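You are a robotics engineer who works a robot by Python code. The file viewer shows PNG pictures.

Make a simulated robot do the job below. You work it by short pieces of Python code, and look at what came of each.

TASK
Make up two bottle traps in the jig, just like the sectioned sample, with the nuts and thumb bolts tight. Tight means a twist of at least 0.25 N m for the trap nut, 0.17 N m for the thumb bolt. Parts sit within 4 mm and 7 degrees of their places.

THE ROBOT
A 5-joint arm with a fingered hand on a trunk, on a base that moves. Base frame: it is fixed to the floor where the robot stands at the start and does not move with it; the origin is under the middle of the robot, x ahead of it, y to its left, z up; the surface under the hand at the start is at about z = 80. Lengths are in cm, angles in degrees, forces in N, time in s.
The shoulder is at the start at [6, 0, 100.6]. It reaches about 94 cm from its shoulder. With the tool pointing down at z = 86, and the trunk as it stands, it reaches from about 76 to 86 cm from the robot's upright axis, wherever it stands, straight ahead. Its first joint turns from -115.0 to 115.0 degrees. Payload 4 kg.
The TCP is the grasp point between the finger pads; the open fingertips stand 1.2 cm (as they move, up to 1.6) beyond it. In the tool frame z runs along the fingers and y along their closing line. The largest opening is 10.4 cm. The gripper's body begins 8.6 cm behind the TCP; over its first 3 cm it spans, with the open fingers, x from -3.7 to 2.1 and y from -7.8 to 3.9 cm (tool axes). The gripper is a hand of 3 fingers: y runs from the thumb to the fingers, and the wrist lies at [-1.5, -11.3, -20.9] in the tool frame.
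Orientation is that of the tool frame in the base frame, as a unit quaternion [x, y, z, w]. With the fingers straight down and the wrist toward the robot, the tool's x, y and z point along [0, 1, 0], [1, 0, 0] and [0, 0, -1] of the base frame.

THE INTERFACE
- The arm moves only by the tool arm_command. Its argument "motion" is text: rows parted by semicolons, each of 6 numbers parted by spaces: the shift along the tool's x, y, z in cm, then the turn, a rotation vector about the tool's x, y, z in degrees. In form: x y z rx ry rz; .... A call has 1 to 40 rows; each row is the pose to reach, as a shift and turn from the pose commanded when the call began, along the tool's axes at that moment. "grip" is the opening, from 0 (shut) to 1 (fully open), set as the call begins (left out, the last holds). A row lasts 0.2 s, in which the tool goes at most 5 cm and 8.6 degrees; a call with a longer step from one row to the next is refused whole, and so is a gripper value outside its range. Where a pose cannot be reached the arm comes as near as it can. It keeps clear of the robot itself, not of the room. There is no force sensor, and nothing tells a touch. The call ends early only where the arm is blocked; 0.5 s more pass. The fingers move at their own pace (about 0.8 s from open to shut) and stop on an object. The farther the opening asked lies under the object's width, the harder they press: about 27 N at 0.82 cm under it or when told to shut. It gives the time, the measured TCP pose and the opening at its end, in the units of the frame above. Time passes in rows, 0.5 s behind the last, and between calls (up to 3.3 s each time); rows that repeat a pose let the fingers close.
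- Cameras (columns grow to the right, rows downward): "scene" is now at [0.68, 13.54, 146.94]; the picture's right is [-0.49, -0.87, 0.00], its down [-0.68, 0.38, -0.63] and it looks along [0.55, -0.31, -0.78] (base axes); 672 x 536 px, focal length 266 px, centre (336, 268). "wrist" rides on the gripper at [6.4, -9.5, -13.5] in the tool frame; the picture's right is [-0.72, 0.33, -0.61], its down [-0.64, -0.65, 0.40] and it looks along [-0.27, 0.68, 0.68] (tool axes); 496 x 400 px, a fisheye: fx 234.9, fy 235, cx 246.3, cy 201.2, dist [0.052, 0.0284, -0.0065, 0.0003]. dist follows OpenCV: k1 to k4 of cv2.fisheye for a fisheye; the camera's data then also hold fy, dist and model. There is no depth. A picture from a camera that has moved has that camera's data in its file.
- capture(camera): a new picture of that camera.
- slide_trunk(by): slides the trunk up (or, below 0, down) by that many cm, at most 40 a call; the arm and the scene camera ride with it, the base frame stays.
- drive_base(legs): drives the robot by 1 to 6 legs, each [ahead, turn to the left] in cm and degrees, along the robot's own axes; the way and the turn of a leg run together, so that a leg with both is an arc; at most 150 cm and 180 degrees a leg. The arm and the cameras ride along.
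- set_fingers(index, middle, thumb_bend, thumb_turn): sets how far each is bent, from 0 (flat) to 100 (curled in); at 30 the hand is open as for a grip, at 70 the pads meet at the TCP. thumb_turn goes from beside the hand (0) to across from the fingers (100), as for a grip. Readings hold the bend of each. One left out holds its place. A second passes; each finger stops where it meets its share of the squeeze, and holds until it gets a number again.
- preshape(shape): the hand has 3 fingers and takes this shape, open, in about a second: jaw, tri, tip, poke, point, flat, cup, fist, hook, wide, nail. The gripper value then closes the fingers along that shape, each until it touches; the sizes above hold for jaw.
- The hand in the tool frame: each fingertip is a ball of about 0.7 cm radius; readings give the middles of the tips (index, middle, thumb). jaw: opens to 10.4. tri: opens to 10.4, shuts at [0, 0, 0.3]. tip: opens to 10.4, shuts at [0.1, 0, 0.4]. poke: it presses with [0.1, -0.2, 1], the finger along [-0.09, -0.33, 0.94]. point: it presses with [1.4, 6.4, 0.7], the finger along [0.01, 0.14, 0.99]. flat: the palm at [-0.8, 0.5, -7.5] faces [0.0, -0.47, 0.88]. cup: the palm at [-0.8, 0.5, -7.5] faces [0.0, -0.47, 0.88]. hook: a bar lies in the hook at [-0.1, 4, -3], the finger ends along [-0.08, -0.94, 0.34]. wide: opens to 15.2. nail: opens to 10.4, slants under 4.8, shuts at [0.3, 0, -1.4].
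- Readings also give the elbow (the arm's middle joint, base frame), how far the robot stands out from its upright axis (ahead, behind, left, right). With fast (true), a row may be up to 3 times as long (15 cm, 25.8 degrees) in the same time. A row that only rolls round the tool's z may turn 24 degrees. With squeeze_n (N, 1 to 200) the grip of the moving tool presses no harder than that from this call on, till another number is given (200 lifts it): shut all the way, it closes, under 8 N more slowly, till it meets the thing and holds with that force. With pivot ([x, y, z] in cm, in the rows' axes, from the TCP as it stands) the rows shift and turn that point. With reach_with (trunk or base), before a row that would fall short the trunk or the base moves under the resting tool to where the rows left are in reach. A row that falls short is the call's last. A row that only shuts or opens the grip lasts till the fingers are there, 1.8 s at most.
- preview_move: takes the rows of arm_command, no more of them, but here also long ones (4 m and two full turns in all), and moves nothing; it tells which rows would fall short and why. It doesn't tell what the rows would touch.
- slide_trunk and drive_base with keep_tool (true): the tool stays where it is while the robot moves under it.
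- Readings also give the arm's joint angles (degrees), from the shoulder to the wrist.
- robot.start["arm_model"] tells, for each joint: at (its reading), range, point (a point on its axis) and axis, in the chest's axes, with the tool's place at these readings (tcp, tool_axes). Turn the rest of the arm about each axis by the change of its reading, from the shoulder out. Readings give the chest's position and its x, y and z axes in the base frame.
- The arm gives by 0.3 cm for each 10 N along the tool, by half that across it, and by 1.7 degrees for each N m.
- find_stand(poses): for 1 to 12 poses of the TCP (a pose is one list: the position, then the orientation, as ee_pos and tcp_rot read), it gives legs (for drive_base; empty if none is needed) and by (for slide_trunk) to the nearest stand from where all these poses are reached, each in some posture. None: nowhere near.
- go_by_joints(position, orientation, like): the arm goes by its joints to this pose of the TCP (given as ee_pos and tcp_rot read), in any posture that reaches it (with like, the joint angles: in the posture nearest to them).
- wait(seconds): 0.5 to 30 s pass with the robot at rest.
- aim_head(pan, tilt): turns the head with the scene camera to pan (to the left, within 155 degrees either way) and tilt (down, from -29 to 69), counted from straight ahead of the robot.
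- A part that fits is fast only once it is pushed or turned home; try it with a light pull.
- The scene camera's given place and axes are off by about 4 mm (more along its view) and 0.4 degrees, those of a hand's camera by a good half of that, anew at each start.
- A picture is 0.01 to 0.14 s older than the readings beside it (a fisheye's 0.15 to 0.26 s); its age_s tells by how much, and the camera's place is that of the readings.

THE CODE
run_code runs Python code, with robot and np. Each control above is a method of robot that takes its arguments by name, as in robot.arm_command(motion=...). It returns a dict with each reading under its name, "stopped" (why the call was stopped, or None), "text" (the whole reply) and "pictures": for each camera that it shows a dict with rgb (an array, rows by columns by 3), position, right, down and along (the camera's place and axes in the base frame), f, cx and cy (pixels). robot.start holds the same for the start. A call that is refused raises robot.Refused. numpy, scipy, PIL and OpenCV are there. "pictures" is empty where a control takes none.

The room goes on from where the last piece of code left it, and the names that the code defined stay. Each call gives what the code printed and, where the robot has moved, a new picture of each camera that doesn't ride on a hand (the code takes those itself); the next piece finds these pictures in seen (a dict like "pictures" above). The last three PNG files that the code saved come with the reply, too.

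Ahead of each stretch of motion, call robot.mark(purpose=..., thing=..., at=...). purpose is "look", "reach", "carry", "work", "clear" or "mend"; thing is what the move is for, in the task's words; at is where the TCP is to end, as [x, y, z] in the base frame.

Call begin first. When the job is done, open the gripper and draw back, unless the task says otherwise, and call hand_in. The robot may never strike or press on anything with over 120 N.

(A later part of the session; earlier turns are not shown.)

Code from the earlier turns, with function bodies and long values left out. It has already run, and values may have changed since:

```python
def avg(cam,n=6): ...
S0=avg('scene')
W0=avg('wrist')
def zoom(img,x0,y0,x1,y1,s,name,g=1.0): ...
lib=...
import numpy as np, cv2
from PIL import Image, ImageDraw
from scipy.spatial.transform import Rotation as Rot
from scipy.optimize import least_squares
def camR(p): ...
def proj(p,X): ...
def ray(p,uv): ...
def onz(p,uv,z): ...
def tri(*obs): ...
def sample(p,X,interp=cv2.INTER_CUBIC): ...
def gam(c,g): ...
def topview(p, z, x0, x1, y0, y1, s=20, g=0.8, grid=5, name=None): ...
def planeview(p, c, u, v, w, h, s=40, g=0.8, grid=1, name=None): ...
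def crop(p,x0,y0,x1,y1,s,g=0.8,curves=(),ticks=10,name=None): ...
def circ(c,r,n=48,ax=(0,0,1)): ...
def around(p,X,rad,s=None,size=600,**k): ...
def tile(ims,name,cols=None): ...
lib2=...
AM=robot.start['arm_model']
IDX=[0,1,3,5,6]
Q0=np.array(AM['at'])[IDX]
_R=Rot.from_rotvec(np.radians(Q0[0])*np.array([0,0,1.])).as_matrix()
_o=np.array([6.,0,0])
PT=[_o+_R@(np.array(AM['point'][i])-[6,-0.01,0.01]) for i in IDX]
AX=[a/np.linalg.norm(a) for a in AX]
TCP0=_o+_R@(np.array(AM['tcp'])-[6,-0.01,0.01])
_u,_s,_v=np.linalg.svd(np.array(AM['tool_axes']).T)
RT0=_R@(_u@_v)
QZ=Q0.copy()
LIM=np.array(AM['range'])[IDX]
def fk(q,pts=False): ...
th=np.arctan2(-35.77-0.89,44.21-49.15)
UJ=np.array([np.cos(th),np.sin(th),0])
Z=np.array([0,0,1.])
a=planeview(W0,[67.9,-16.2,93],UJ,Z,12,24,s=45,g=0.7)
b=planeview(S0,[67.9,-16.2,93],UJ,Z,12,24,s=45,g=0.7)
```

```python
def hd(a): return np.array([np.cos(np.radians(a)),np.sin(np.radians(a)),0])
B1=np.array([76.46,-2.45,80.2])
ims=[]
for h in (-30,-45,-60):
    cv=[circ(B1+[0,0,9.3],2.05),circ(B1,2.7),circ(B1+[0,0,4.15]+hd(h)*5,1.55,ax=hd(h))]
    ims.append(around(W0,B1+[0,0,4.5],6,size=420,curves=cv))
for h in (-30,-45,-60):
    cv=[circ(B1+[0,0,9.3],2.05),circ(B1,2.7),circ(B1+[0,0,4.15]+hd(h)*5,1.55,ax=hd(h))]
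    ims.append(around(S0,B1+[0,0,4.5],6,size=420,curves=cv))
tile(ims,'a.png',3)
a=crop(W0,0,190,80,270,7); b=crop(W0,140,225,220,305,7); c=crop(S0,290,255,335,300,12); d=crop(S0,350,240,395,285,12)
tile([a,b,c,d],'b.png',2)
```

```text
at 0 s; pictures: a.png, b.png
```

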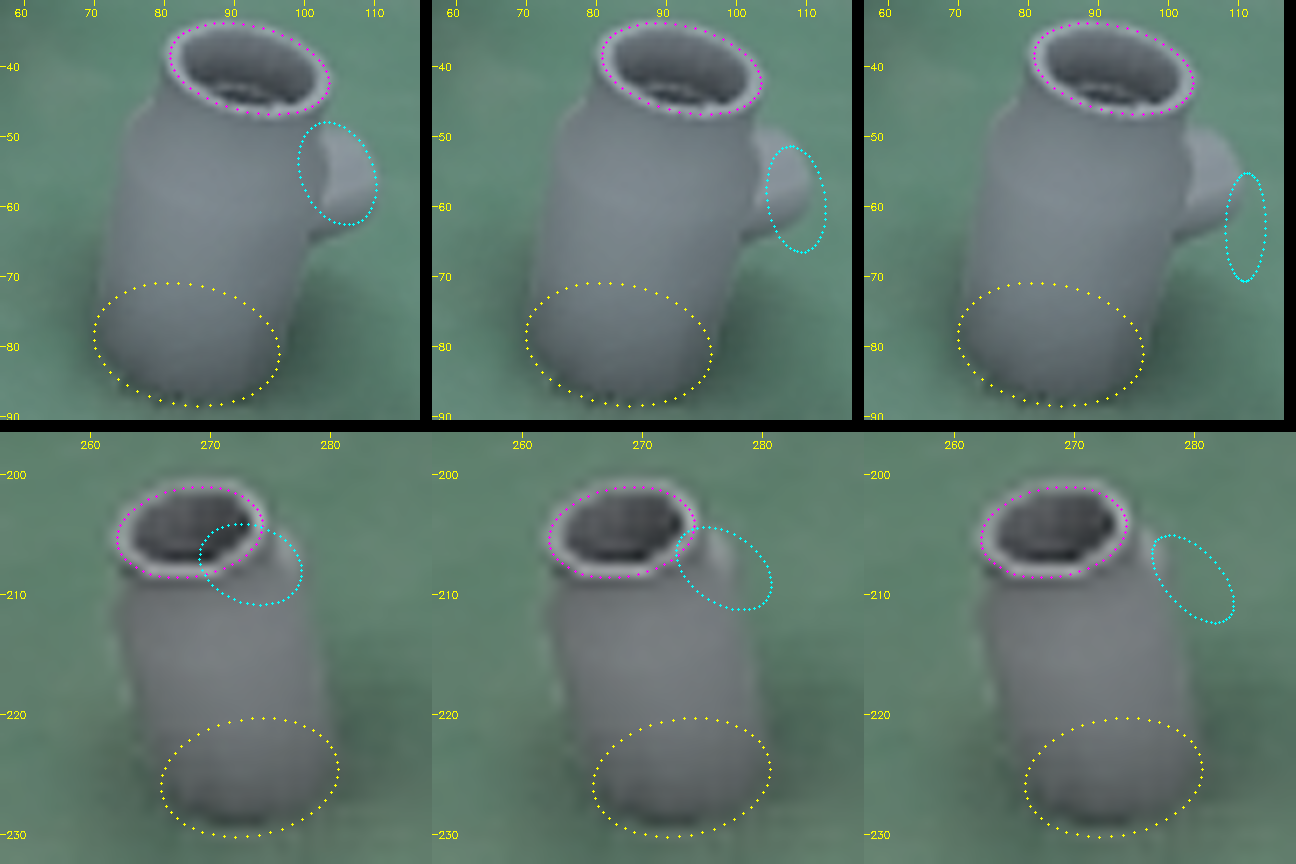

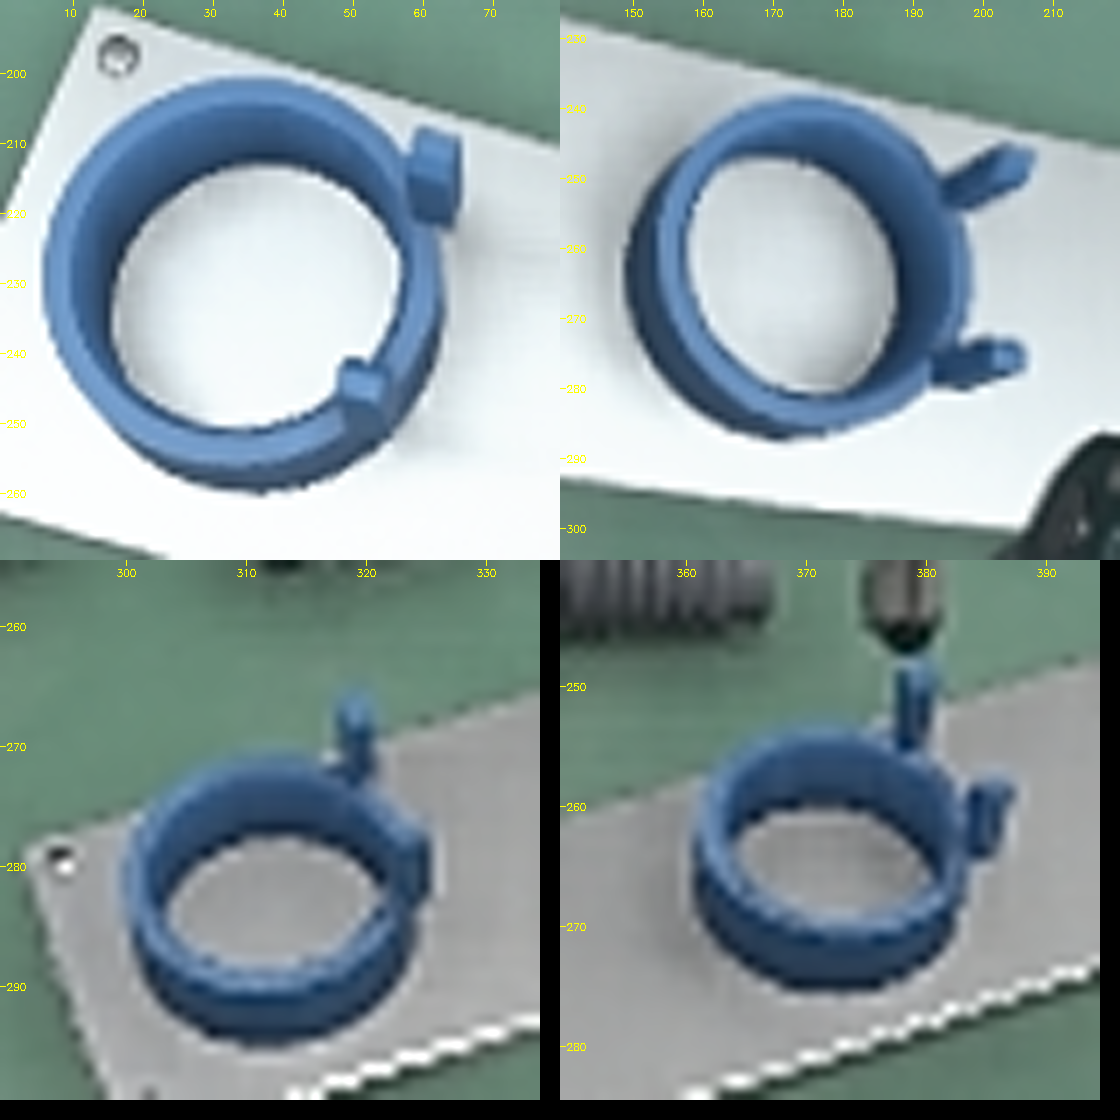

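```python
lib3=r'''
def Rz(a): return Rot.from_euler('z',a,degrees=True).as_matrix()
def Ry(a): return Rot.from_euler('y',a,degrees=True).as_matrix()
RDOWN=np.array([[0,1,0],[1,0,0],[0,0,-1.]])
AROLL=np.array([0,np.sin(np.radians(37)),np.cos(np.radians(37))])
WT=np.array([1.504,11.341,20.93])
L1,L2=34.137,35.661
def Rarm(beta,rho): return Ry(37-beta)@RDOWN@Rot.from_rotvec(AROLL*np.radians(rho)).as_matrix()
class St: pass
st=St()
def shoulder(base=None):
    b=st.base if base is None else base
    return np.array([b[0]+6*np.cos(np.radians(b[2])),b[1]+6*np.sin(np.radians(b[2]))])
def ik(P,beta=37.,rho=0.,base=None,H=None,off=(0,0,0)):
    # P: place of the tool point off (tool frame). gives joints, TCP, R, heading of the arm
    b=st.base if base is None else base; H=st.H if H is None else H
    Ra=Rarm(beta,rho); w=Ra@(WT+np.asarray(off,float)); d=np.asarray(P[:2])-shoulder(b)
    r=np.sqrt(d@d-w[1]**2); h=np.degrees(np.arctan2(d[1],d[0])-np.arctan2(w[1],r))
    x=r-w[0]; z=P[2]-w[2]-H; D=np.hypot(x,z)
    c=(D*D-L1*L1-L2*L2)/(2*L1*L2); e=np.arccos(np.clip(c,-1,1))
    a1=np.arctan2(x,z)-np.arctan2(L2*np.sin(e),L1+L2*np.cos(e))
    j2=np.degrees(a1)-6.275; j4=np.degrees(e)+6.275+6.034; j6=180-beta-j2-j4
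    q=np.array([(b[2]-h+180)%360-180,j2,j4,j6,rho])
    R=Rz(h)@Ra
    ok=(abs(c)<0.995) and all(q>LIM[:,0]+1) and all(q<LIM[:,1]-1)
    return dict(q=q,P=np.asarray(P,float)-R@np.asarray(off,float),R=R,h=h,ok=ok,D=D)
def jq(r): return np.array(r['joint angles'])[IDX]
def fkw(q,base=None,H=None):
    b=st.base if base is None else base; H=st.H if H is None else H
    P,R=fk(q); return Rz(b[2])@P+[b[0],b[1],H],Rz(b[2])@R
def rowsof(poses,P0=None,R0=None):
    P0=st.P if P0 is None else P0; R0=st.R if R0 is None else R0
    return '; '.join(' '.join('%.3f'%v for v in np.r_[R0.T@(P-P0),np.degrees(Rot.from_matrix(R0.T@R).as_rotvec())]) for P,R in poses)
def plan(ways,v=4.0,w=7.0,blend=0.0,off=(0,0,0),start=None,ease=True,hold=0):
    # ways: list of (x,y,z[,beta,rho[,v]]) for the tool point off; polyline with rounded corners, eased ends
    s0=np.r_[st.P+st.R@np.asarray(off,float),st.beta,st.rho] if start is None else np.array(start,float)
    pts=[s0]; vs=[]
    for a in ways:
        a=list(a); pts.append(np.array(a[:3]+(a[3:5] if len(a)>3 else list(pts[-1][3:5])),float)); vs.append(a[5] if len(a)>5 else v)
    dense=[pts[0]]; vd=[]
    n=len(pts)-1; A=[p.copy() for p in pts]; B=[p.copy() for p in pts]
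    for i in range(1,n):
        l0=np.linalg.norm((pts[i]-pts[i-1])[:3])+1e-9; l1=np.linalg.norm((pts[i+1]-pts[i])[:3])+1e-9
        A[i]=pts[i]+(pts[i-1]-pts[i])*min(blend/l0,0.45); B[i]=pts[i]+(pts[i+1]-pts[i])*min(blend/l1,0.45)
    for i in range(n):
        for t in np.linspace(0,1,41)[1:]: dense.append(B[i]*(1-t)+A[i+1]*t); vd.append(vs[i])
        if i<n-1 and blend>0:
            for t in np.linspace(0,1,13)[1:]: dense.append(A[i+1]*(1-t)**2+2*t*(1-t)*pts[i+1]+B[i+1]*t*t); vd.append(vs[i]*(1-t)+vs[i+1]*t)
    dense=np.array(dense); K=[ik(d[:3],d[3],d[4],off=off) for d in dense]
    dt=np.array([max(np.linalg.norm(b['P']-a['P'])/vv,np.degrees(Rot.from_matrix(a['R'].T@b['R']).magnitude())/w,1e-6) for a,b,vv in zip(K[:-1],K[1:],vd)])
    T=np.r_[0,np.cumsum(dt)]; tot=T[-1]
    ra=min(2.0,tot) if ease else 0
    N=max(1,int(np.ceil(tot+ra-1e-3))); t=np.arange(1,N+1.)
    if ease and N>1:
        ra=min(ra,N/2); vm=tot/(N-ra)
        s=np.where(t<ra,vm*t*t/(2*ra),np.where(t>N-ra,tot-vm*(N-t)**2/(2*ra),vm*(t-ra/2)))
    else: s=t/N*tot
    S=np.array([[np.interp(x,T,dense[:,k]) for k in range(5)] for x in s])
    out=[dict(ik(d[:3],d[3],d[4],off=off),beta=d[3],rho=d[4]) for d in S]
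    return out+[out[-1]]*hold
st.base=np.array([0.,0.,0.]); st.H=100.63
'''
open('lib3.py','w').write(lib3); exec(lib3)
st.P,st.R=fkw(Q0); st.beta=180-Q0[1:4].sum(); st.rho=Q0[4]
k=ik(st.P,st.beta,st.rho); print(k['q'],Q0,np.degrees(Rot.from_matrix(k['R'].T@st.R).magnitude()))
k=ik([60,10,100],50,40); P,R=fkw(k['q']); print(P,np.degrees(Rot.from_matrix(k['R'].T@R).magnitude()))
pl=plan([(45,-12,104,37,0),(70,0,103,37,0)],blend=8)
for k in pl: print(k['P'],k['q'],k['ok'])
r=robot.preview_move(motion=rowsof([(k['P'],k['R']) for k in pl])); print(r)
r=robot.preview_move(motion='0 0 0 0 0 5; 0 0 0 0 0 20'); print(r)
r=robot.preview_move(motion='0 0 0 0 0 1; 0 0 0 0 0 2;0 0 0 0 0 3;0 0 0 0 0 4;0 0 0 0 0 6;0 0 0 0 0 8'); print(r)
```

```text
[ 33.604 -17.612 132.053  28.569   0.63 ] [ 33.61 -17.62 132.06  28.57   0.63] 0.01065101613016845
[ 60.004   9.998 100.003] 0.0073469451831681114
[ 39.461 -19.274 102.11 ] [ 32.228 -17.529 131.662  28.876   0.572] False
[ 41.141 -17.068 102.683] [ 28.149 -17.034 130.291  29.749   0.399] False
[ 43.498 -14.209 103.379] [ 22.919 -15.545 127.888  30.66    0.184] True
[ 46.408 -11.837 103.709] [ 18.38  -12.174 124.406  30.769   0.064] True
[ 49.625  -9.867 103.775] [ 14.672  -7.71  120.115  30.596   0.011] True
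[ 52.992  -8.164 103.68 ] [ 11.662  -2.701 115.172  30.53    0.   ] True
[ 56.394  -6.531 103.544] [  9.08    2.472 109.672  30.855   0.   ] True
[ 59.795  -4.898 103.408] [  6.798   7.728 103.614  31.659   0.   ] True
[ 63.197  -3.265 103.272] [ 4.772 13.106 96.933 32.961  0.   ] True
[ 66.598  -1.633 103.136] [ 2.965 18.676 89.523 34.801  0.   ] True
[ 69.15   -0.408 103.034] [ 1.735 23.043 83.379 36.577  0.   ] True
[ 70.   0. 103.] [ 1.347 24.548 81.197 37.255  0.   ] True
{'stopped': None, 'text': 'every row is in reach\nfingertips at the last pose, as now bent (base frame): [[75.8, 0.5, 102.7], [75.9, -1.2, 102.6], [64.1, 0.1, 102.8]]', 'every row is in reach': '', 'fingertips at the last pose, as now bent (base frame)': [[75.8, 0.5, 102.7], [75.9, -1.2, 102.6], [64.1, 0.1, 102.8]], 'pictures': {}}
{'stopped': None, 'text': 'would fall short: row 1, 2 (row 1: joint 2 at its end (1 is at the shoulder); short by 0.2 cm and 3.0 degrees; no clear posture reaches the last pose from here; it does with the tool turned by [15.0, -2.0, 0.0] degrees about the base axes; with reach_with the robot looks for a place from which the rows are in reach)\nfingertips at the last pose, as now bent (base frame): [[42.8, -24.4, 101.6], [41.5, -25.4, 101.5], [35.4, -15.2, 101.8]]', 'would fall short': 'row 1, 2 (row 1: joint 2 at its end (1 is at the shoulder); short by 0.2 cm and 3.0 degrees; no clear posture reaches the last pose from here; it does with the tool turned by [15.0, -2.0, 0.0] degrees about the base axes; with reach_with the robot looks for a place from which the rows are in reach)', 'fingertips at the last pose, as now bent (base frame)': [[42.8, -24.4, 101.6], [41.5, -25.4, 101.5], [35.4, -15.2, 101.8]], 'pictures': {}}
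{'stopped': None, 'text': 'would fall short: row 5, 6 (row 5: joint 2 at its end (1 is at the shoulder); short by 0.4 cm and 4.0 degrees; no clear posture reaches the last pose from here; it does with the tool turned by [20.0, 22.0, 0.0] degrees about the base axes; with reach_with the robot looks for a place from which the rows are in reach)\nfingertips at the last pose, as now bent (base frame): [[43.6, -23.5, 101.6], [42.5, -24.8, 101.5], [34.5, -16.1, 101.7]]', 'would fall short': 'row 5, 6 (row 5: joint 2 at its end (1 is at the shoulder); short by 0.4 cm and 4.0 degrees; no clear posture reaches the last pose from here; it does with the tool turned by [20.0, 22.0, 0.0] degrees about the base axes; with reach_with the robot looks for a place from which the rows are in reach)', 'fingertips at the last pose, as now bent (base frame)': [[43.6, -23.5, 101.6], [42.5, -24.8, 101.5], [34.5, -16.1, 101.7]], 'pictures': {}}
at 0 s; pictures: scene
```

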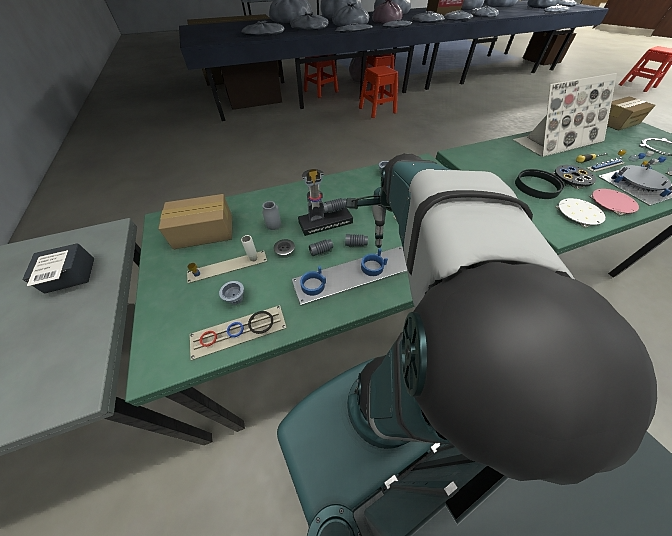

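```python
lib4=r'''
LOG=[]
def meas(r): return np.array(r['ee_pos']),Rot.from_quat(r['tcp_rot']).as_matrix()
def rv(Ra,Rb): return np.degrees(Rot.from_matrix(Rb@Ra.T).as_rotvec())
def note(r,show=True):
    st.r=r; st.H=r['chest position'][2]; LOG.append({k:v for k,v in r.items() if k not in('pictures','text')})
    Pm,Rm=meas(r)
    if show:
        print('t',r['t'],'stopped',r['stopped'],'ee',r['ee_pos'],'err',(Pm-st.P).round(2),'rot err',rv(st.R,Rm).round(1),'w',r['gripper_width'],'bend',r['bend'],'q',jq(r),'H',st.H)
        if r['stopped']: print(r['text'])
def go(pl,grip=None,sq=None,show=True,force=False):
    bad=[k for k in pl if not k['ok']]
    if bad and not force: raise Exception('out of reach %s %s'%(bad[0]['P'],bad[0]['q']))
    kw={}
    if grip is not None: kw['grip']=float(grip)
    if sq is not None: kw['squeeze_n']=float(sq)
    r=robot.arm_command(motion=rowsof([(k['P'],k['R']) for k in pl]),**kw)
    k=pl[-1]; st.P,st.R,st.beta,st.rho=k['P'].copy(),k['R'].copy(),k['beta'],k['rho']
    note(r,show); return r
def cap(cam='wrist',n=3):
    p=avg(cam,n); p['r']={k:v for k,v in st.r.items() if k not in('pictures','text')}; p['cmd']=(st.P.copy(),st.R.copy()); p['base']=st.base.copy(); PICS.append(p); return p
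'''
open('lib4.py','w').write(lib4); exec(lib4)
PICS=[]
robot.mark(purpose='reach',thing='first trap body',at=[66,0,104])
r=robot.slide_trunk(by=12); print(r['text']); 
st.P=st.P+[0,0,12]; note(r)
print(fkw(jq(r))[0])
pl=plan([(66,0,104,37,0)],v=4.5)
r=go(pl,force=True); print(r['text']); print(r['pictures'].keys())
print(fkw(jq(r))[0])
W1=cap(); S1=cap('scene')
crop(W1,0,0,496,400,2,ticks=20,name='a.png')
crop(S1,300,120,540,320,5,name='b.png')
```

```text
t: 2.0
ee_pos: [38.74, -20.0, 113.87]
tcp_rot: [0.883, 0.469, 0.004, -0.002]
gripper_width: 10.38
shape: jaw
bend: [30.0, 30.0, 30.0, 97.0]
fingertips: [[0.55, 5.84, 0.26], [-1.11, 5.93, 0.38], [0.01, -5.89, 0.16]]
joint angles: [33.6, -17.6, 0.0, 132.2, 0.0, 28.4, 0.7]
elbow: [0.12, 3.72, 145.95]
trunk travel left (down, up): [-63.9, 35.1]
robot x, y, heading: [0.08, -0.02, 0.2]
stands out: [45.2, 28.6, 32.6, 32.6]
chest position: [0.01, -0.0, 112.69]
chest axes: [[1.0, 0.0, 0.0], [0.0, 1.0, -0.0001], [0.0, 0.0001, 1.0]]
head pan, tilt: [-29.3, 51.2]
t 2.0 stopped None ee [38.74, -20.0, 113.87] err [-0.16  0.01 -0.05] rot err [ 0.1 -0.1  0.1] w 10.38 bend [30.0, 30.0, 30.0, 97.0] q [ 33.6 -17.6 132.2  28.4   0.7] H 112.69
[ 38.894 -19.992 113.89 ]
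t 4.5 stopped None ee [65.87, 0.11, 104.01] err [-0.13  0.11  0.01] rot err [ 0.2  0.2 -0. ] w 10.36 bend [30.0, 30.0, 30.0, 97.0] q [  1.3  24.2 100.6  18.2   0.1] H 112.69
t: 4.5
ee_pos: [65.87, 0.11, 104.01]
tcp_rot: [0.716, 0.698, 0.0, -0.002]
gripper_width: 10.36
shape: jaw
bend: [30.0, 30.0, 30.0, 97.0]
fingertips: [[0.55, 5.84, 0.26], [-1.11, 5.93, 0.38], [0.01, -5.89, 0.16]]
joint angles: [1.3, 24.2, 0.0, 100.6, 0.0, 18.2, 0.1]
elbow: [23.48, -0.46, 142.11]
joints allow a turn about the tool's z of: [0.0, 0.0]
trunk travel left (down, up): [-63.9, 35.1]
robot x, y, heading: [0.08, -0.02, 0.2]
stands out: [73.5, 28.6, 32.6, 32.6]
chest position: [-0.0, -0.01, 112.69]
chest axes: [[1.0, 0.0, 0.0001], [0.0, 1.0, -0.0001], [-0.0001, 0.0001, 1.0]]
head pan, tilt: [-29.3, 51.2]
dict_keys([])
[ 65.939   0.153 104.023]
at 4 s; pictures: scene, a.png, b.png
```

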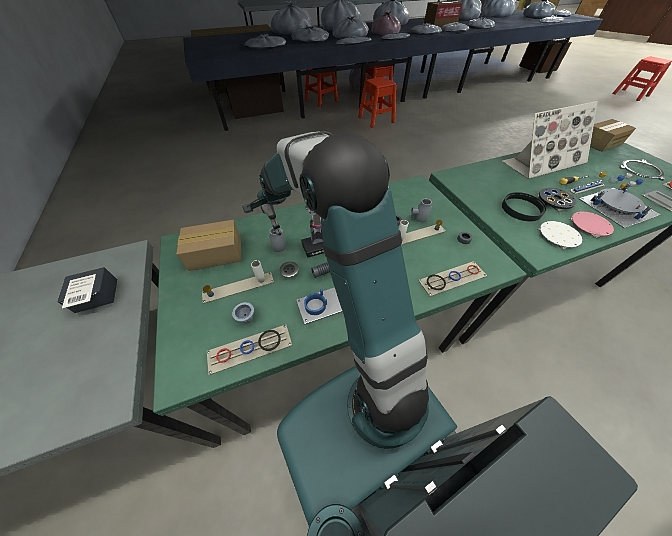

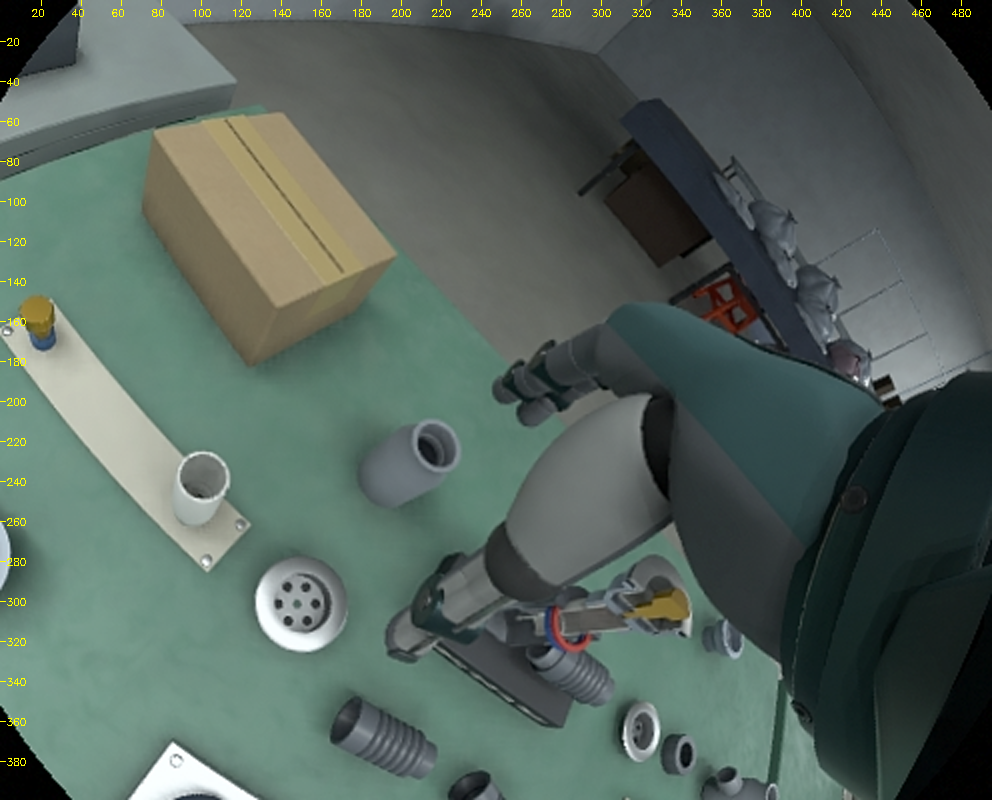

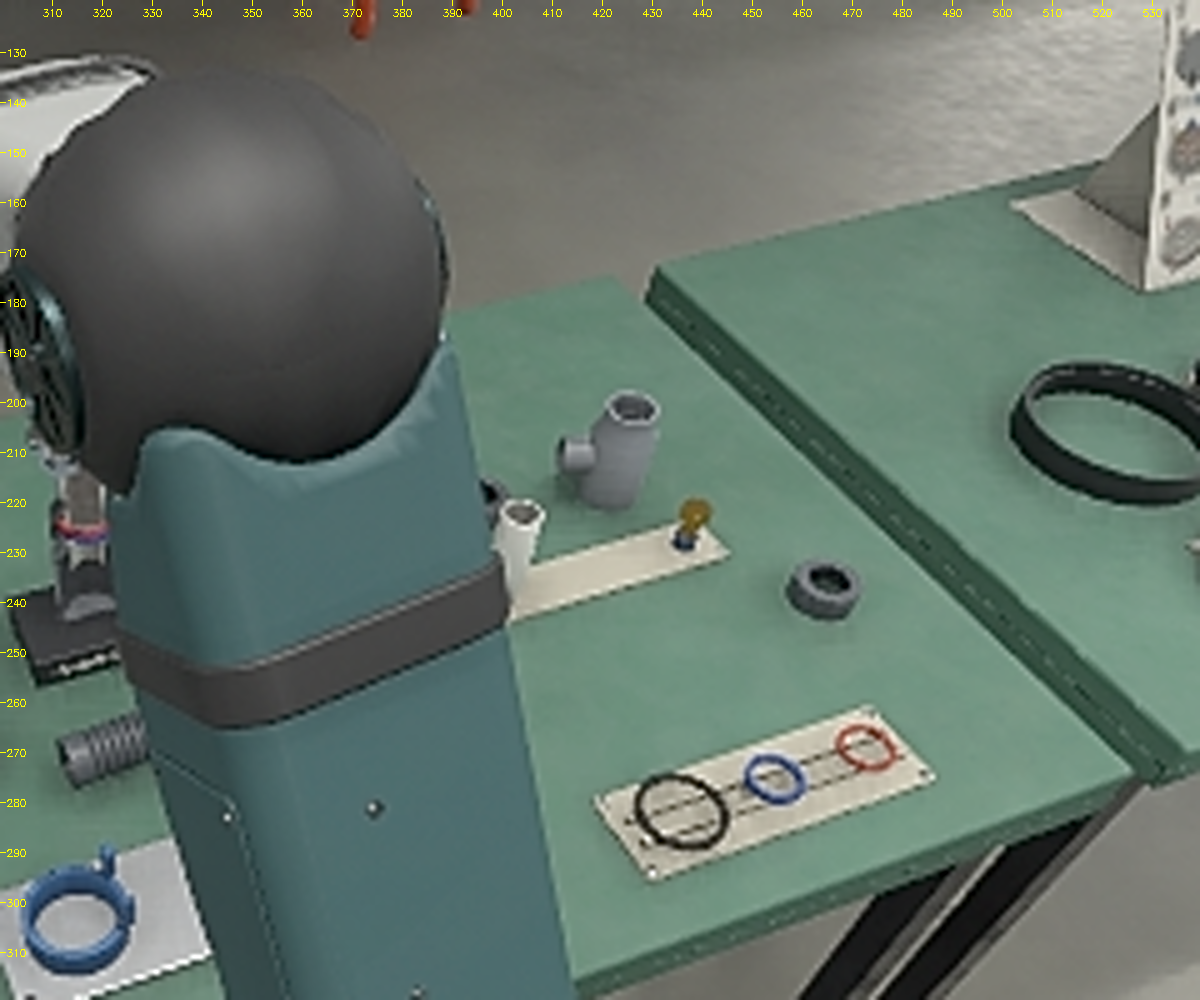

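```python
print(S1['position'],W1['position'])
for n,uv,z in [('body2top',(426,201),89.5),('nutR',(464.5,235),82.5),('bolt2',(438.5,221.5),85),('pipe2',(404,222),90),('black',(436,281.7),81.5),('blue',(454.5,275.3),81.5),('red',(472.7,269),81.5)]:
    print(n,onz(S1,uv,z))
print('nutA',tri((W0,(277,167)),(W1,(343,377))))
print('cup2',tri((W0,(285.5,124)),(W1,(367,319))))
print('str2',tri((W0,(250,160)),(W1,(321,365.5))))
B2=onz(S1,(426,201),89.5)[0]-[0,0,9.3]
ims=[]
for h in (30,45,60):
    cv=[circ(B2+[0,0,9.3],2.05),circ(B2,2.7),circ(B2+[0,0,4.15]+hd(h)*5,1.55,ax=hd(h))]
    ims.append(around(S1,B2+[0,0,4.5],7,size=420,curves=cv))
for h in (30,45,60):
    cv=[circ(B2+[0,0,9.3],2.05),circ(B2,2.7),circ(B2+[0,0,4.15]+hd(h)*5,1.55,ax=hd(h))]
    ims.append(around(W1,B2+[0,0,4.5],7,size=420,curves=cv))
tile(ims,'a.png',3)
topview(S1,80.2,10,95,-95,45,s=9,name='b.png')
# reading noise
for p in (W0,W1):
    r=p.get('r',robot.start); P,R=meas(r); q=jq(r); Pf,Rf=fkw(q,H=r['chest position'][2])
    print('ee',R.T@(p['position']-P),'fk',Rf.T@(p['position']-Pf)); print((R.T@camR(p)).T)
```

```text
[  0.67  13.54 158.97] [ 56.63   6.84 117.57]
body2top [[ 62.255 -64.509  89.5  ]]
nutR [[ 43.503 -71.     82.5  ]]
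bolt2 [[ 53.179 -64.844  85.   ]]
pipe2 [[ 55.951 -47.71   90.   ]]
black [[ 31.795 -45.161  81.5  ]]
blue [[ 30.658 -53.07   81.5  ]]
red [[ 29.498 -61.149  81.5  ]]
nutA (array([ 66.31, -50.  ,  83.39]), [array([ 0.1, -0.1]), array([-0.2,  0. ])])
cup2 (array([ 85.01, -58.45,  84.3 ]), [array([ 0.2, -0.1]), array([-0.2,  0. ])])
str2 (array([ 67.51, -42.94,  81.27]), [array([ 0.1, -0.1]), array([-0.2,  0. ])])
ee [  6.584  -9.651 -13.484] fk [  6.46   -9.582 -13.557]
[[-0.718  0.325 -0.615]
 [-0.641 -0.653  0.403]
 [-0.271  0.684  0.678]]
ee [  6.53   -9.447 -13.515] fk [  6.475  -9.466 -13.542]
[[-0.719  0.326 -0.614]
 [-0.642 -0.651  0.405]
 [-0.268  0.685  0.678]]
at 4 s; pictures: a.png, b.png
```

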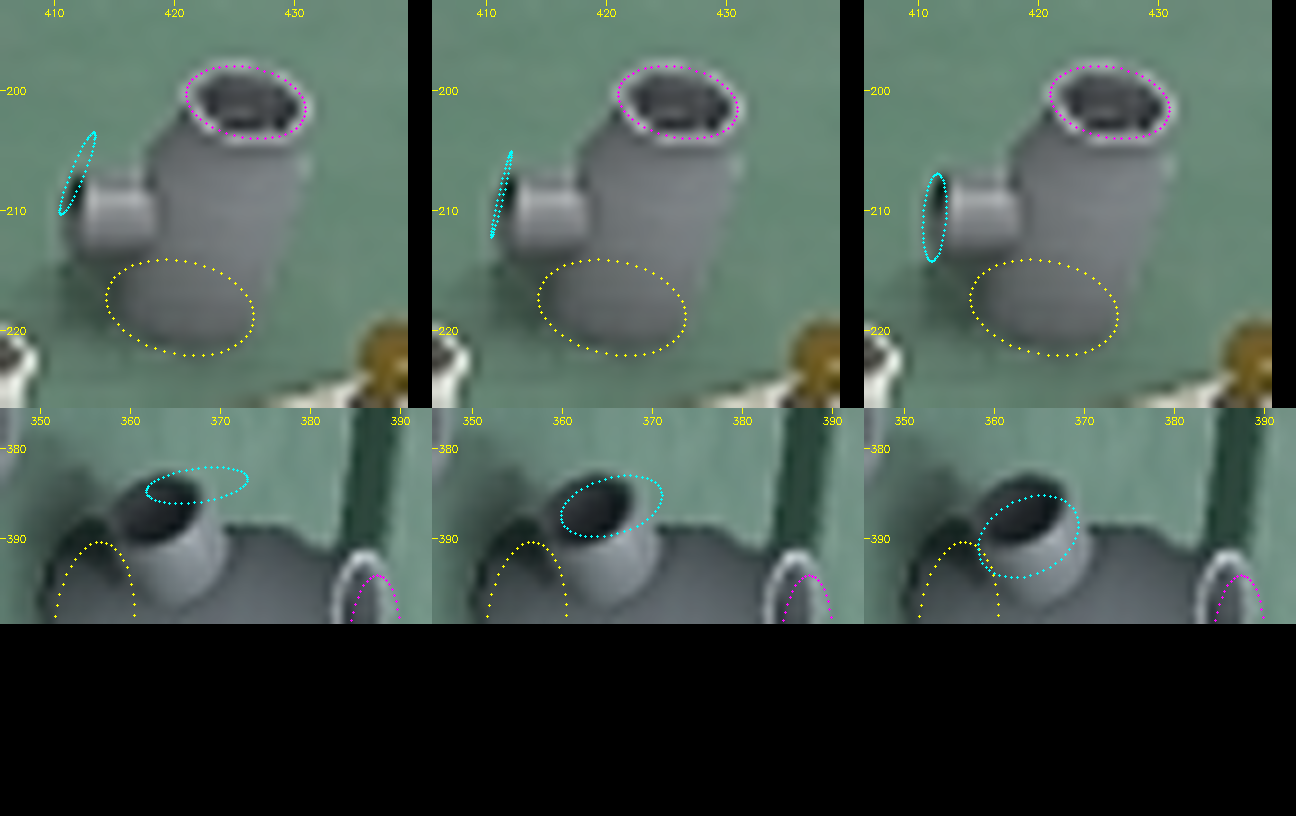

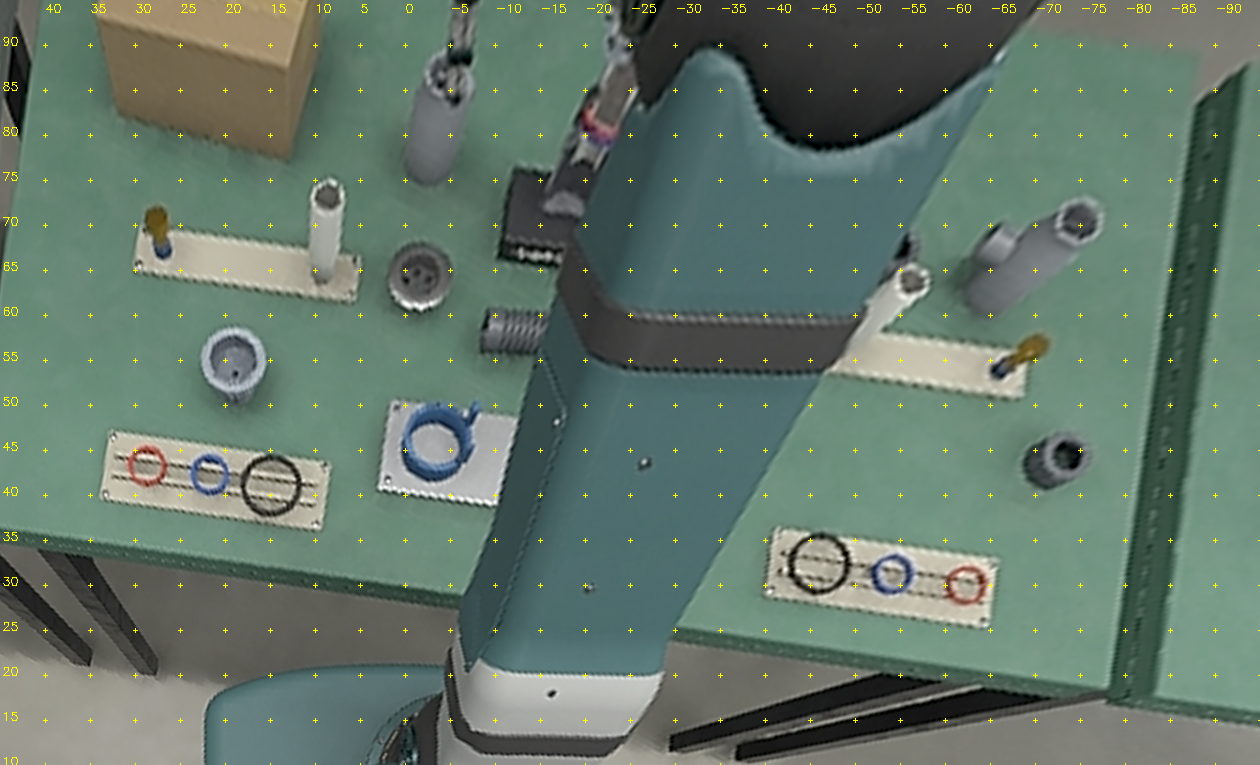

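```python
import time
lib5=r'''
from scipy.ndimage import map_coordinates, gaussian_filter1d
def feat(p,kind):
    a=p['rgb'].astype(float)
    if kind=='L': return a.mean(2)
    if kind=='ng': return 4*((a[...,0]+a[...,2])/2-a[...,1])   # not green
    if kind=='blue': return 2*(a[...,2]-(a[...,0]+a[...,1])/2)
    if kind=='red': return 2*(a[...,0]-(a[...,2]+a[...,1])/2)
    if kind=='yel': return 2*((a[...,0]+a[...,1])/2-a[...,2])
    if kind=='br': return 2*(a[...,2]-a[...,0])
def arc(c,r,a0=0,a1=360,n=None,ax=(0,0,1),ref=None):
    # points and outward-shifted points of an arc (angles from +x for a level circle)
    ax=np.asarray(ax,float); ax=ax/np.linalg.norm(ax)
    ref=np.asarray(ref if ref is not None else ([1,0,0] if abs(ax[2])>.7 else [0,0,1]),float)
    u=ref-ax*(ref@ax); u/=np.linalg.norm(u); v=np.cross(ax,u)
    n=n or max(6,int(abs(a1-a0)/6)); t=np.radians(a0+(np.arange(n)+.5)/n*(a1-a0))
    d=np.cos(t)[:,None]*u+np.sin(t)[:,None]*v; T=-np.sin(t)[:,None]*u+np.cos(t)[:,None]*v
    return np.asarray(c,float)+r*d,T,d
def sil(p,c0,c1,r,side,n=12):
    # outline of a cylinder from c0 to c1
    c0=np.asarray(c0,float); c1=np.asarray(c1,float); ax=(c1-c0)/np.linalg.norm(c1-c0)
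    w=p['position']-c0; w=w-ax*(w@ax); D=np.linalg.norm(w); w/=D; s=np.cross(ax,w)*side
    d=w*(r/D)+s*np.sqrt(1-(r/D)**2); t=np.linspace(0,1,n)[:,None]
    return c0+(c1-c0)*t+r*d,np.tile(ax,(n,1)),np.tile(d,(n,1))
def edges(p,cur,kind,pol,rng,thr=3,F=None):
    X,T,Dn=cur; uv=proj(p,X); t=proj(p,X+1e-3*T)-uv; t/=np.linalg.norm(t,axis=1)[:,None]+1e-12
    n=np.c_[-t[:,1],t[:,0]]; o=proj(p,X+1e-3*Dn)-uv; n*=np.where((n*o).sum(1)<0,-1,1)[:,None]
    s=np.arange(-rng-1,rng+1.01,0.1); Q=uv[:,None,:]+s[None,:,None]*n[:,None,:]
    Fs=[feat(p,k) for k in kind.split('+')] if kind!='rgb' else [p['rgb'][...,i].astype(float) for i in range(3)]
    G=[np.gradient(gaussian_filter1d(map_coordinates(F,[Q[...,1],Q[...,0]],order=3,mode='nearest'),3,axis=1),0.1,axis=1) for F in Fs]
    g=np.sqrt(sum(x*x for x in G)) if pol==0 else pol*sum(G)
    gw=g*np.exp(-0.5*(s/(1.2*rng))**2); gw[:,:10]=-1e9; gw[:,-10:]=-1e9
    i=gw.argmax(1); ok=np.ones(len(i),bool); sv=np.zeros(len(i))
    for k in range(len(i)):
        j=i[k]
        while 0<j<len(s)-1 and (g[k,j+1]>g[k,j] or g[k,j-1]>g[k,j]): j+=1 if g[k,j+1]>g[k,j-1] else -1
        sv[k]=s[j]; ok[k]=(g[k,j]>thr) and abs(s[j])<=rng
    h,w=p['rgb'].shape[:2]; ok&=(uv[:,0]>2)&(uv[:,0]<w-3)&(uv[:,1]>2)&(uv[:,1]<h-3)
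    if p.get('mask') is not None:
        ok&=~p['mask'][np.clip(uv[:,1].round().astype(int),0,h-1),np.clip(uv[:,0].round().astype(int),0,w-1)]
    return uv+sv[:,None]*n,n,ok
def fit(model,x0,rngs=(3,2,1.2,1.0),prior=None,show=True):
    # model(x) -> list of (picture, curve, kind, polarity going outward)
    x=np.array(x0,float)
    for rng in rngs:
        E=[edges(p,c,k,pol,rng) for p,c,k,pol in model(x)]
        def res(y):
            r=[(((proj(m[0],m[1][0])-e)*n).sum(1))[ok] for m,(e,n,ok) in zip(model(y),E)]
            if prior is not None: r.append((y-np.array(x0))/np.array(prior)*0.3)
            return np.concatenate(r)
        s=least_squares(res,x,loss='cauchy',f_scale=0.35); x=s.x
    r=res(x); J=s.jac; sd=np.sqrt(np.diag(np.linalg.pinv(J.T@J)))*max(np.median(abs(r))*1.48,0.1)
    if show: print('fit',x.round(3),'sd',sd.round(3),'n',len(r),'med',np.median(abs(r)).round(2),'per curve',[ (int(ok.sum()),len(ok)) for e,n,ok in E])
    return x
def showfit(model,x,c,rad,size=500,g=0.8):
    M=model(x); ps=[]
    for m in M:
        if not any(m[0] is q for q in ps): ps.append(m[0])
    return [around(p,c,rad,size=size,g=g,curves=[m[1][0] for m in M if m[0] is p]) for p in ps]
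'''
open('lib5.py','w').write(lib5); exec(lib5)
def mjig(x):
    o=[]
    for p in (W0,S0):
        for c in (x[0:2],x[2:4]):
            az=np.degrees(np.arctan2(c[1]-p['position'][1],c[0]-p['position'][0]))
            o.append((p,arc([c[0],c[1],x[4]],x[5],az-70,az+70),'br',-1))     # top outer far
            o.append((p,arc([c[0],c[1],x[6]],x[7],az-60,az+60),'br',1))     # floor inner far
            o.append((p,arc([c[0],c[1],x[4]],x[8],az+130,az+230),'br',1))    # top inner near
            o.append((p,arc([c[0],c[1],x[6]],x[5],az+130,az+230),'br',-1))   # floor outer near
    return o
x=fit(mjig,[44.5,-2.7,41.9,-22.5,83.1,3.55,80.6,2.9,3.0])
tile(showfit(mjig,x,[44.5,-2.7,83],5)+showfit(mjig,x,[41.9,-22.5,83],5),'a.png',2)
print('pegs',tri((S0,(323.3,278.3)),(W0,(51.5,243.5))),tri((S0,(385.8,259)),(W0,(203,275.3))))
```

```text
fit [ 44.459  -3.037  41.735 -22.585  83.44    3.572  81.184   2.837   2.914] sd [0.009 0.007 0.009 0.01  0.025 0.009 0.027 0.012 0.01 ] n 293 med 0.11 per curve [(23, 23), (20, 20), (14, 16), (14, 16), (20, 23), (20, 20), (16, 16), (16, 16), (23, 23), (20, 20), (16, 16), (16, 16), (23, 23), (20, 20), (16, 16), (16, 16)]
pegs (array([42.3 , -5.69, 85.24]), [array([0.1, 0.1]), array([-0.2, -0.3])]) (array([ 39.41, -25.72,  85.34]), [array([ 0.1, -0. ]), array([-0.1, -0. ])])
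at 4 s; pictures: a.png
```

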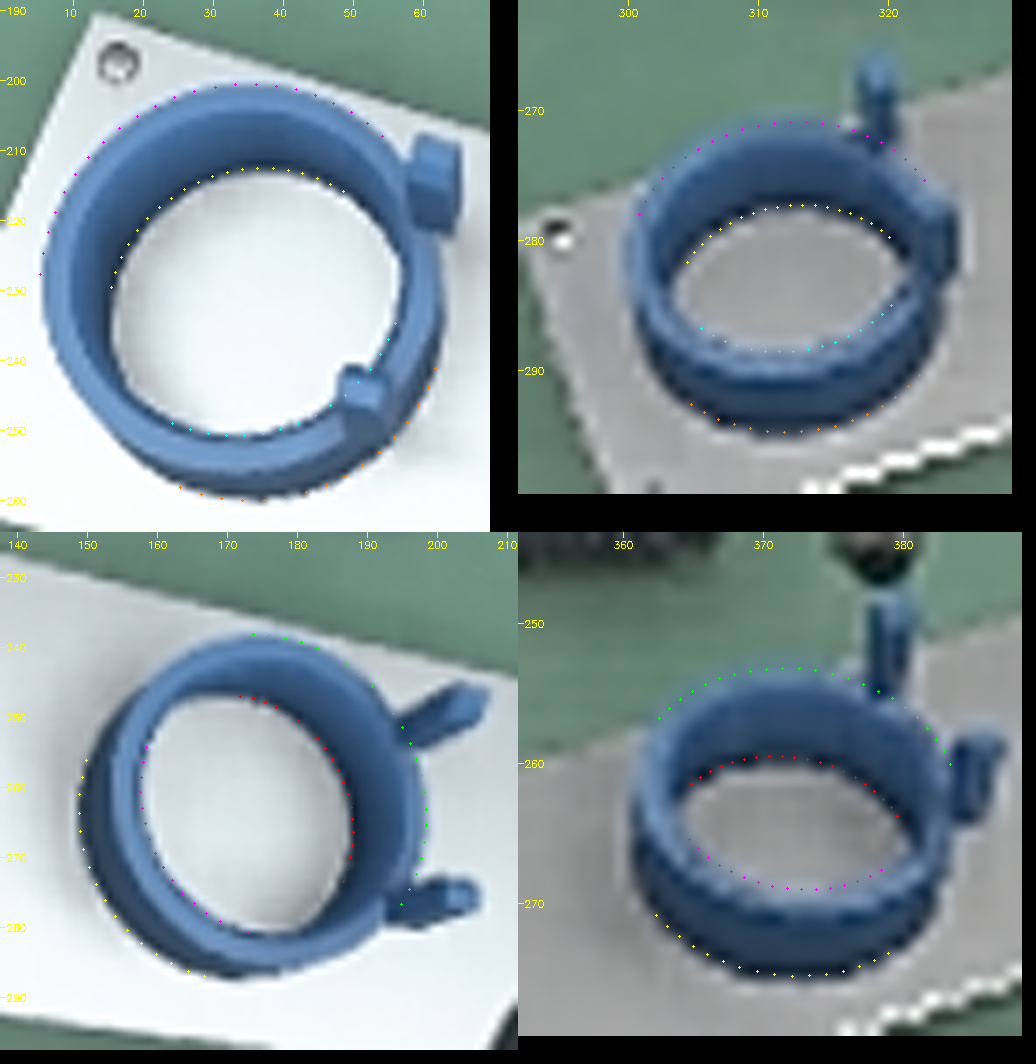

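```python
def mb1(x):
    c=np.array([x[0],x[1],x[2]]); o=[]
    for p in (W0,W1,S0):
        az=np.degrees(np.arctan2(c[1]-p['position'][1],c[0]-p['position'][0]))
        o.append((p,arc(c,x[3],az-80,az+80),'L',-1))
        o.append((p,arc(c,x[4],az+110,az+250),'L',1))
        o.append((p,arc(c,x[3],az+120,az+240),'L',-1))
        for s in (1,-1): o.append((p,sil(p,c-[0,0,8.5],c-[0,0,6.5 if s==1 else 3],x[5],s),'ng',-1))
    return o
x=fit(mb1,[76.46,-2.45,89.5,2.1,1.6,2.7]); xb1=x
tile(showfit(mb1,x,[76.46,-2.45,85],6.5,size=450),'a.png')
ims=[]
for h in (48,54,60):
    for p,dy in ((S1,0),):
        cv=[circ(B2+[0,0,9.3],2.05),circ(B2+[0,0,4.15]+hd(h)*5,1.55,ax=hd(h))]+[sil(p,B2+[0,0,4.15]+hd(h)*2.7,B2+[0,0,4.15]+hd(h)*5,1.55,s)[0] for s in (1,-1)]
        ims.append(around(p,B2+[0,0,4.5],7,size=420,curves=cv))
B2w=B2+[0.35,0.1,-0.5]
for h in (48,54,60):
    p=W1
    cv=[circ(B2w+[0,0,9.3],2.05),circ(B2w,2.7),circ(B2w+[0,0,4.15]+hd(h)*5,1.55,ax=hd(h))]+[sil(p,B2w+[0,0,4.15]+hd(h)*2.7,B2w+[0,0,4.15]+hd(h)*5,1.55,s)[0] for s in (1,-1)]
    ims.append(around(p,B2+[0,0,4.5],7,size=420,curves=cv))
tile(ims,'b.png',3)
print(tri((S1,(426,201)),(W1,(385.5,398))),tri((S1,(412.3,210.3)),(W1,(363,387))))
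```

```text
Traceback (most recent call last):
  File "code11", line 11, in <module>
    x=fit(mb1,[76.46,-2.45,89.5,2.1,1.6,2.7]); xb1=x
ValueError: operands could not be broadcast together with shapes (20,2) (19,2)
at 4 s; pictures: none, as the robot has not moved
```

```python
lib5=lib5.replace("int(abs(a1-a0)/6)","int(abs(a1-a0)/6+1e-3)"); open('lib5.py','w').write(lib5); exec(lib5)
x=fit(mb1,[76.46,-2.45,89.5,2.1,1.6,2.7]); xb1=x
tile(showfit(mb1,x,[76.46,-2.45,85],6.5,size=450),'a.png')
ims=[]
for h in (48,54,60):
    for p,dy in ((S1,0),):
        cv=[circ(B2+[0,0,9.3],2.05),circ(B2+[0,0,4.15]+hd(h)*5,1.55,ax=hd(h))]+[sil(p,B2+[0,0,4.15]+hd(h)*2.7,B2+[0,0,4.15]+hd(h)*5,1.55,s)[0] for s in (1,-1)]
        ims.append(around(p,B2+[0,0,4.5],7,size=420,curves=cv))
B2w=B2+[0.35,0.1,-0.5]
for h in (48,54,60):
    p=W1
    cv=[circ(B2w+[0,0,9.3],2.05),circ(B2w,2.7),circ(B2w+[0,0,4.15]+hd(h)*5,1.55,ax=hd(h))]+[sil(p,B2w+[0,0,4.15]+hd(h)*2.7,B2w+[0,0,4.15]+hd(h)*5,1.55,s)[0] for s in (1,-1)]
    ims.append(around(p,B2+[0,0,4.5],7,size=420,curves=cv))
tile(ims,'b.png',3)
print(tri((S1,(426,201)),(W1,(385.5,398))),tri((S1,(412.3,210.3)),(W1,(363,387))))
```

```text
fit [76.43  -2.458 89.539  2.192  1.689  2.768] sd [0.034 0.011 0.024 0.014 0.022 0.014] n 216 med 0.21 per curve [(26, 26), (23, 23), (20, 20), (11, 12), (12, 12), (3, 26), (13, 23), (4, 20), (5, 12), (6, 12), (26, 26), (23, 23), (20, 20), (12, 12), (12, 12)]
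(array([ 63.37, -65.89,  88.33]), [array([ 0. , -0.2]), array([-0.2,  0.1])]) (array([ 65.7 , -61.79,  83.23]), [array([-0.,  0.]), array([ 0., -0.])])
at 4 s; pictures: a.png, b.png
```

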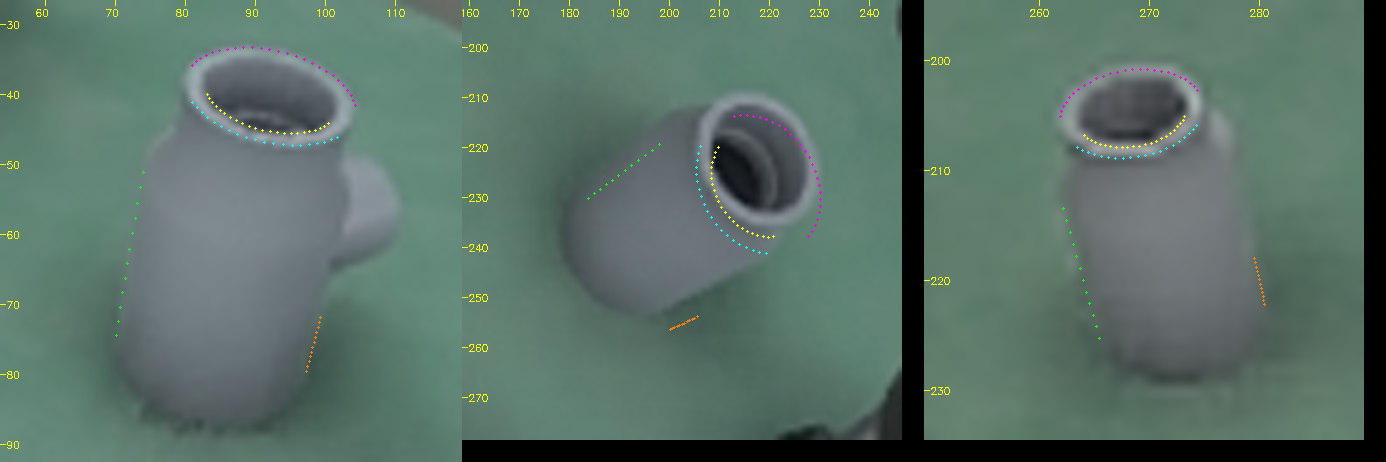

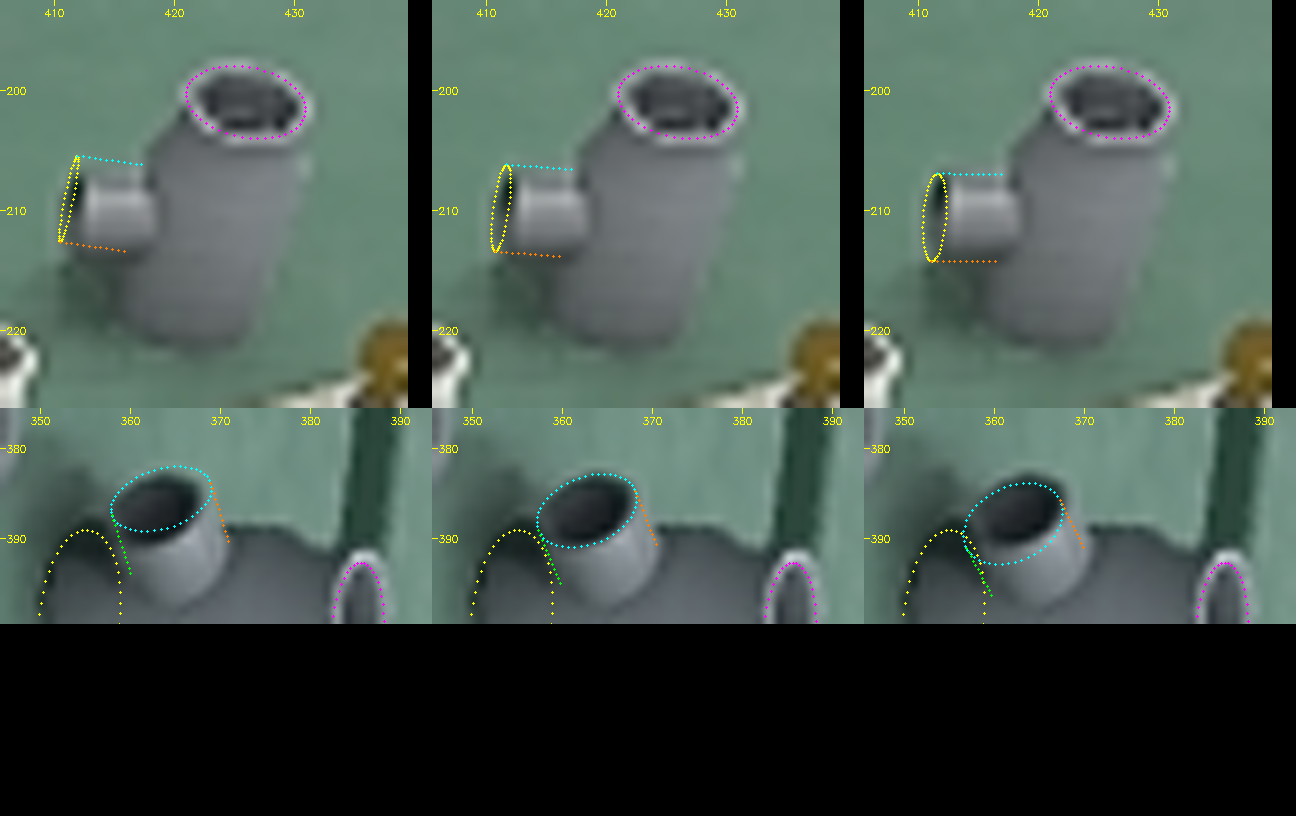

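```python
W1b=cap(n=4)
print(W1b['position'],W1['position'],W1b['age_s'],W1b['along'],W1['along'])
a=W1['rgb'][150:300,100:250].mean(2).astype(np.float32); b=W1b['rgb'][150:300,100:250].mean(2).astype(np.float32)
print(cv2.phaseCorrelate(a,b))
c1=robot.capture(camera='wrist'); c2=robot.capture(camera='wrist'); print(c1['text'],c1['taken']); print(np.abs(c1['pictures']['wrist']['rgb'].astype(float)-c2['pictures']['wrist']['rgb']).mean())
tile([crop(W1b,0,140,180,400,4,ticks=10)],'a.png')
crop(S1,190,240,350,385,7,name='b.png')
```

```text
[ 56.63   6.84 117.57] [ 56.63   6.84 117.57] 0.211 [ 0.676 -0.283 -0.68 ] [ 0.676 -0.283 -0.68 ]
((-0.01007514467963233, -0.02019680959368486), 0.9979317299948798)
taken 
5.065211693548387
at 4 s; pictures: a.png, b.png
```

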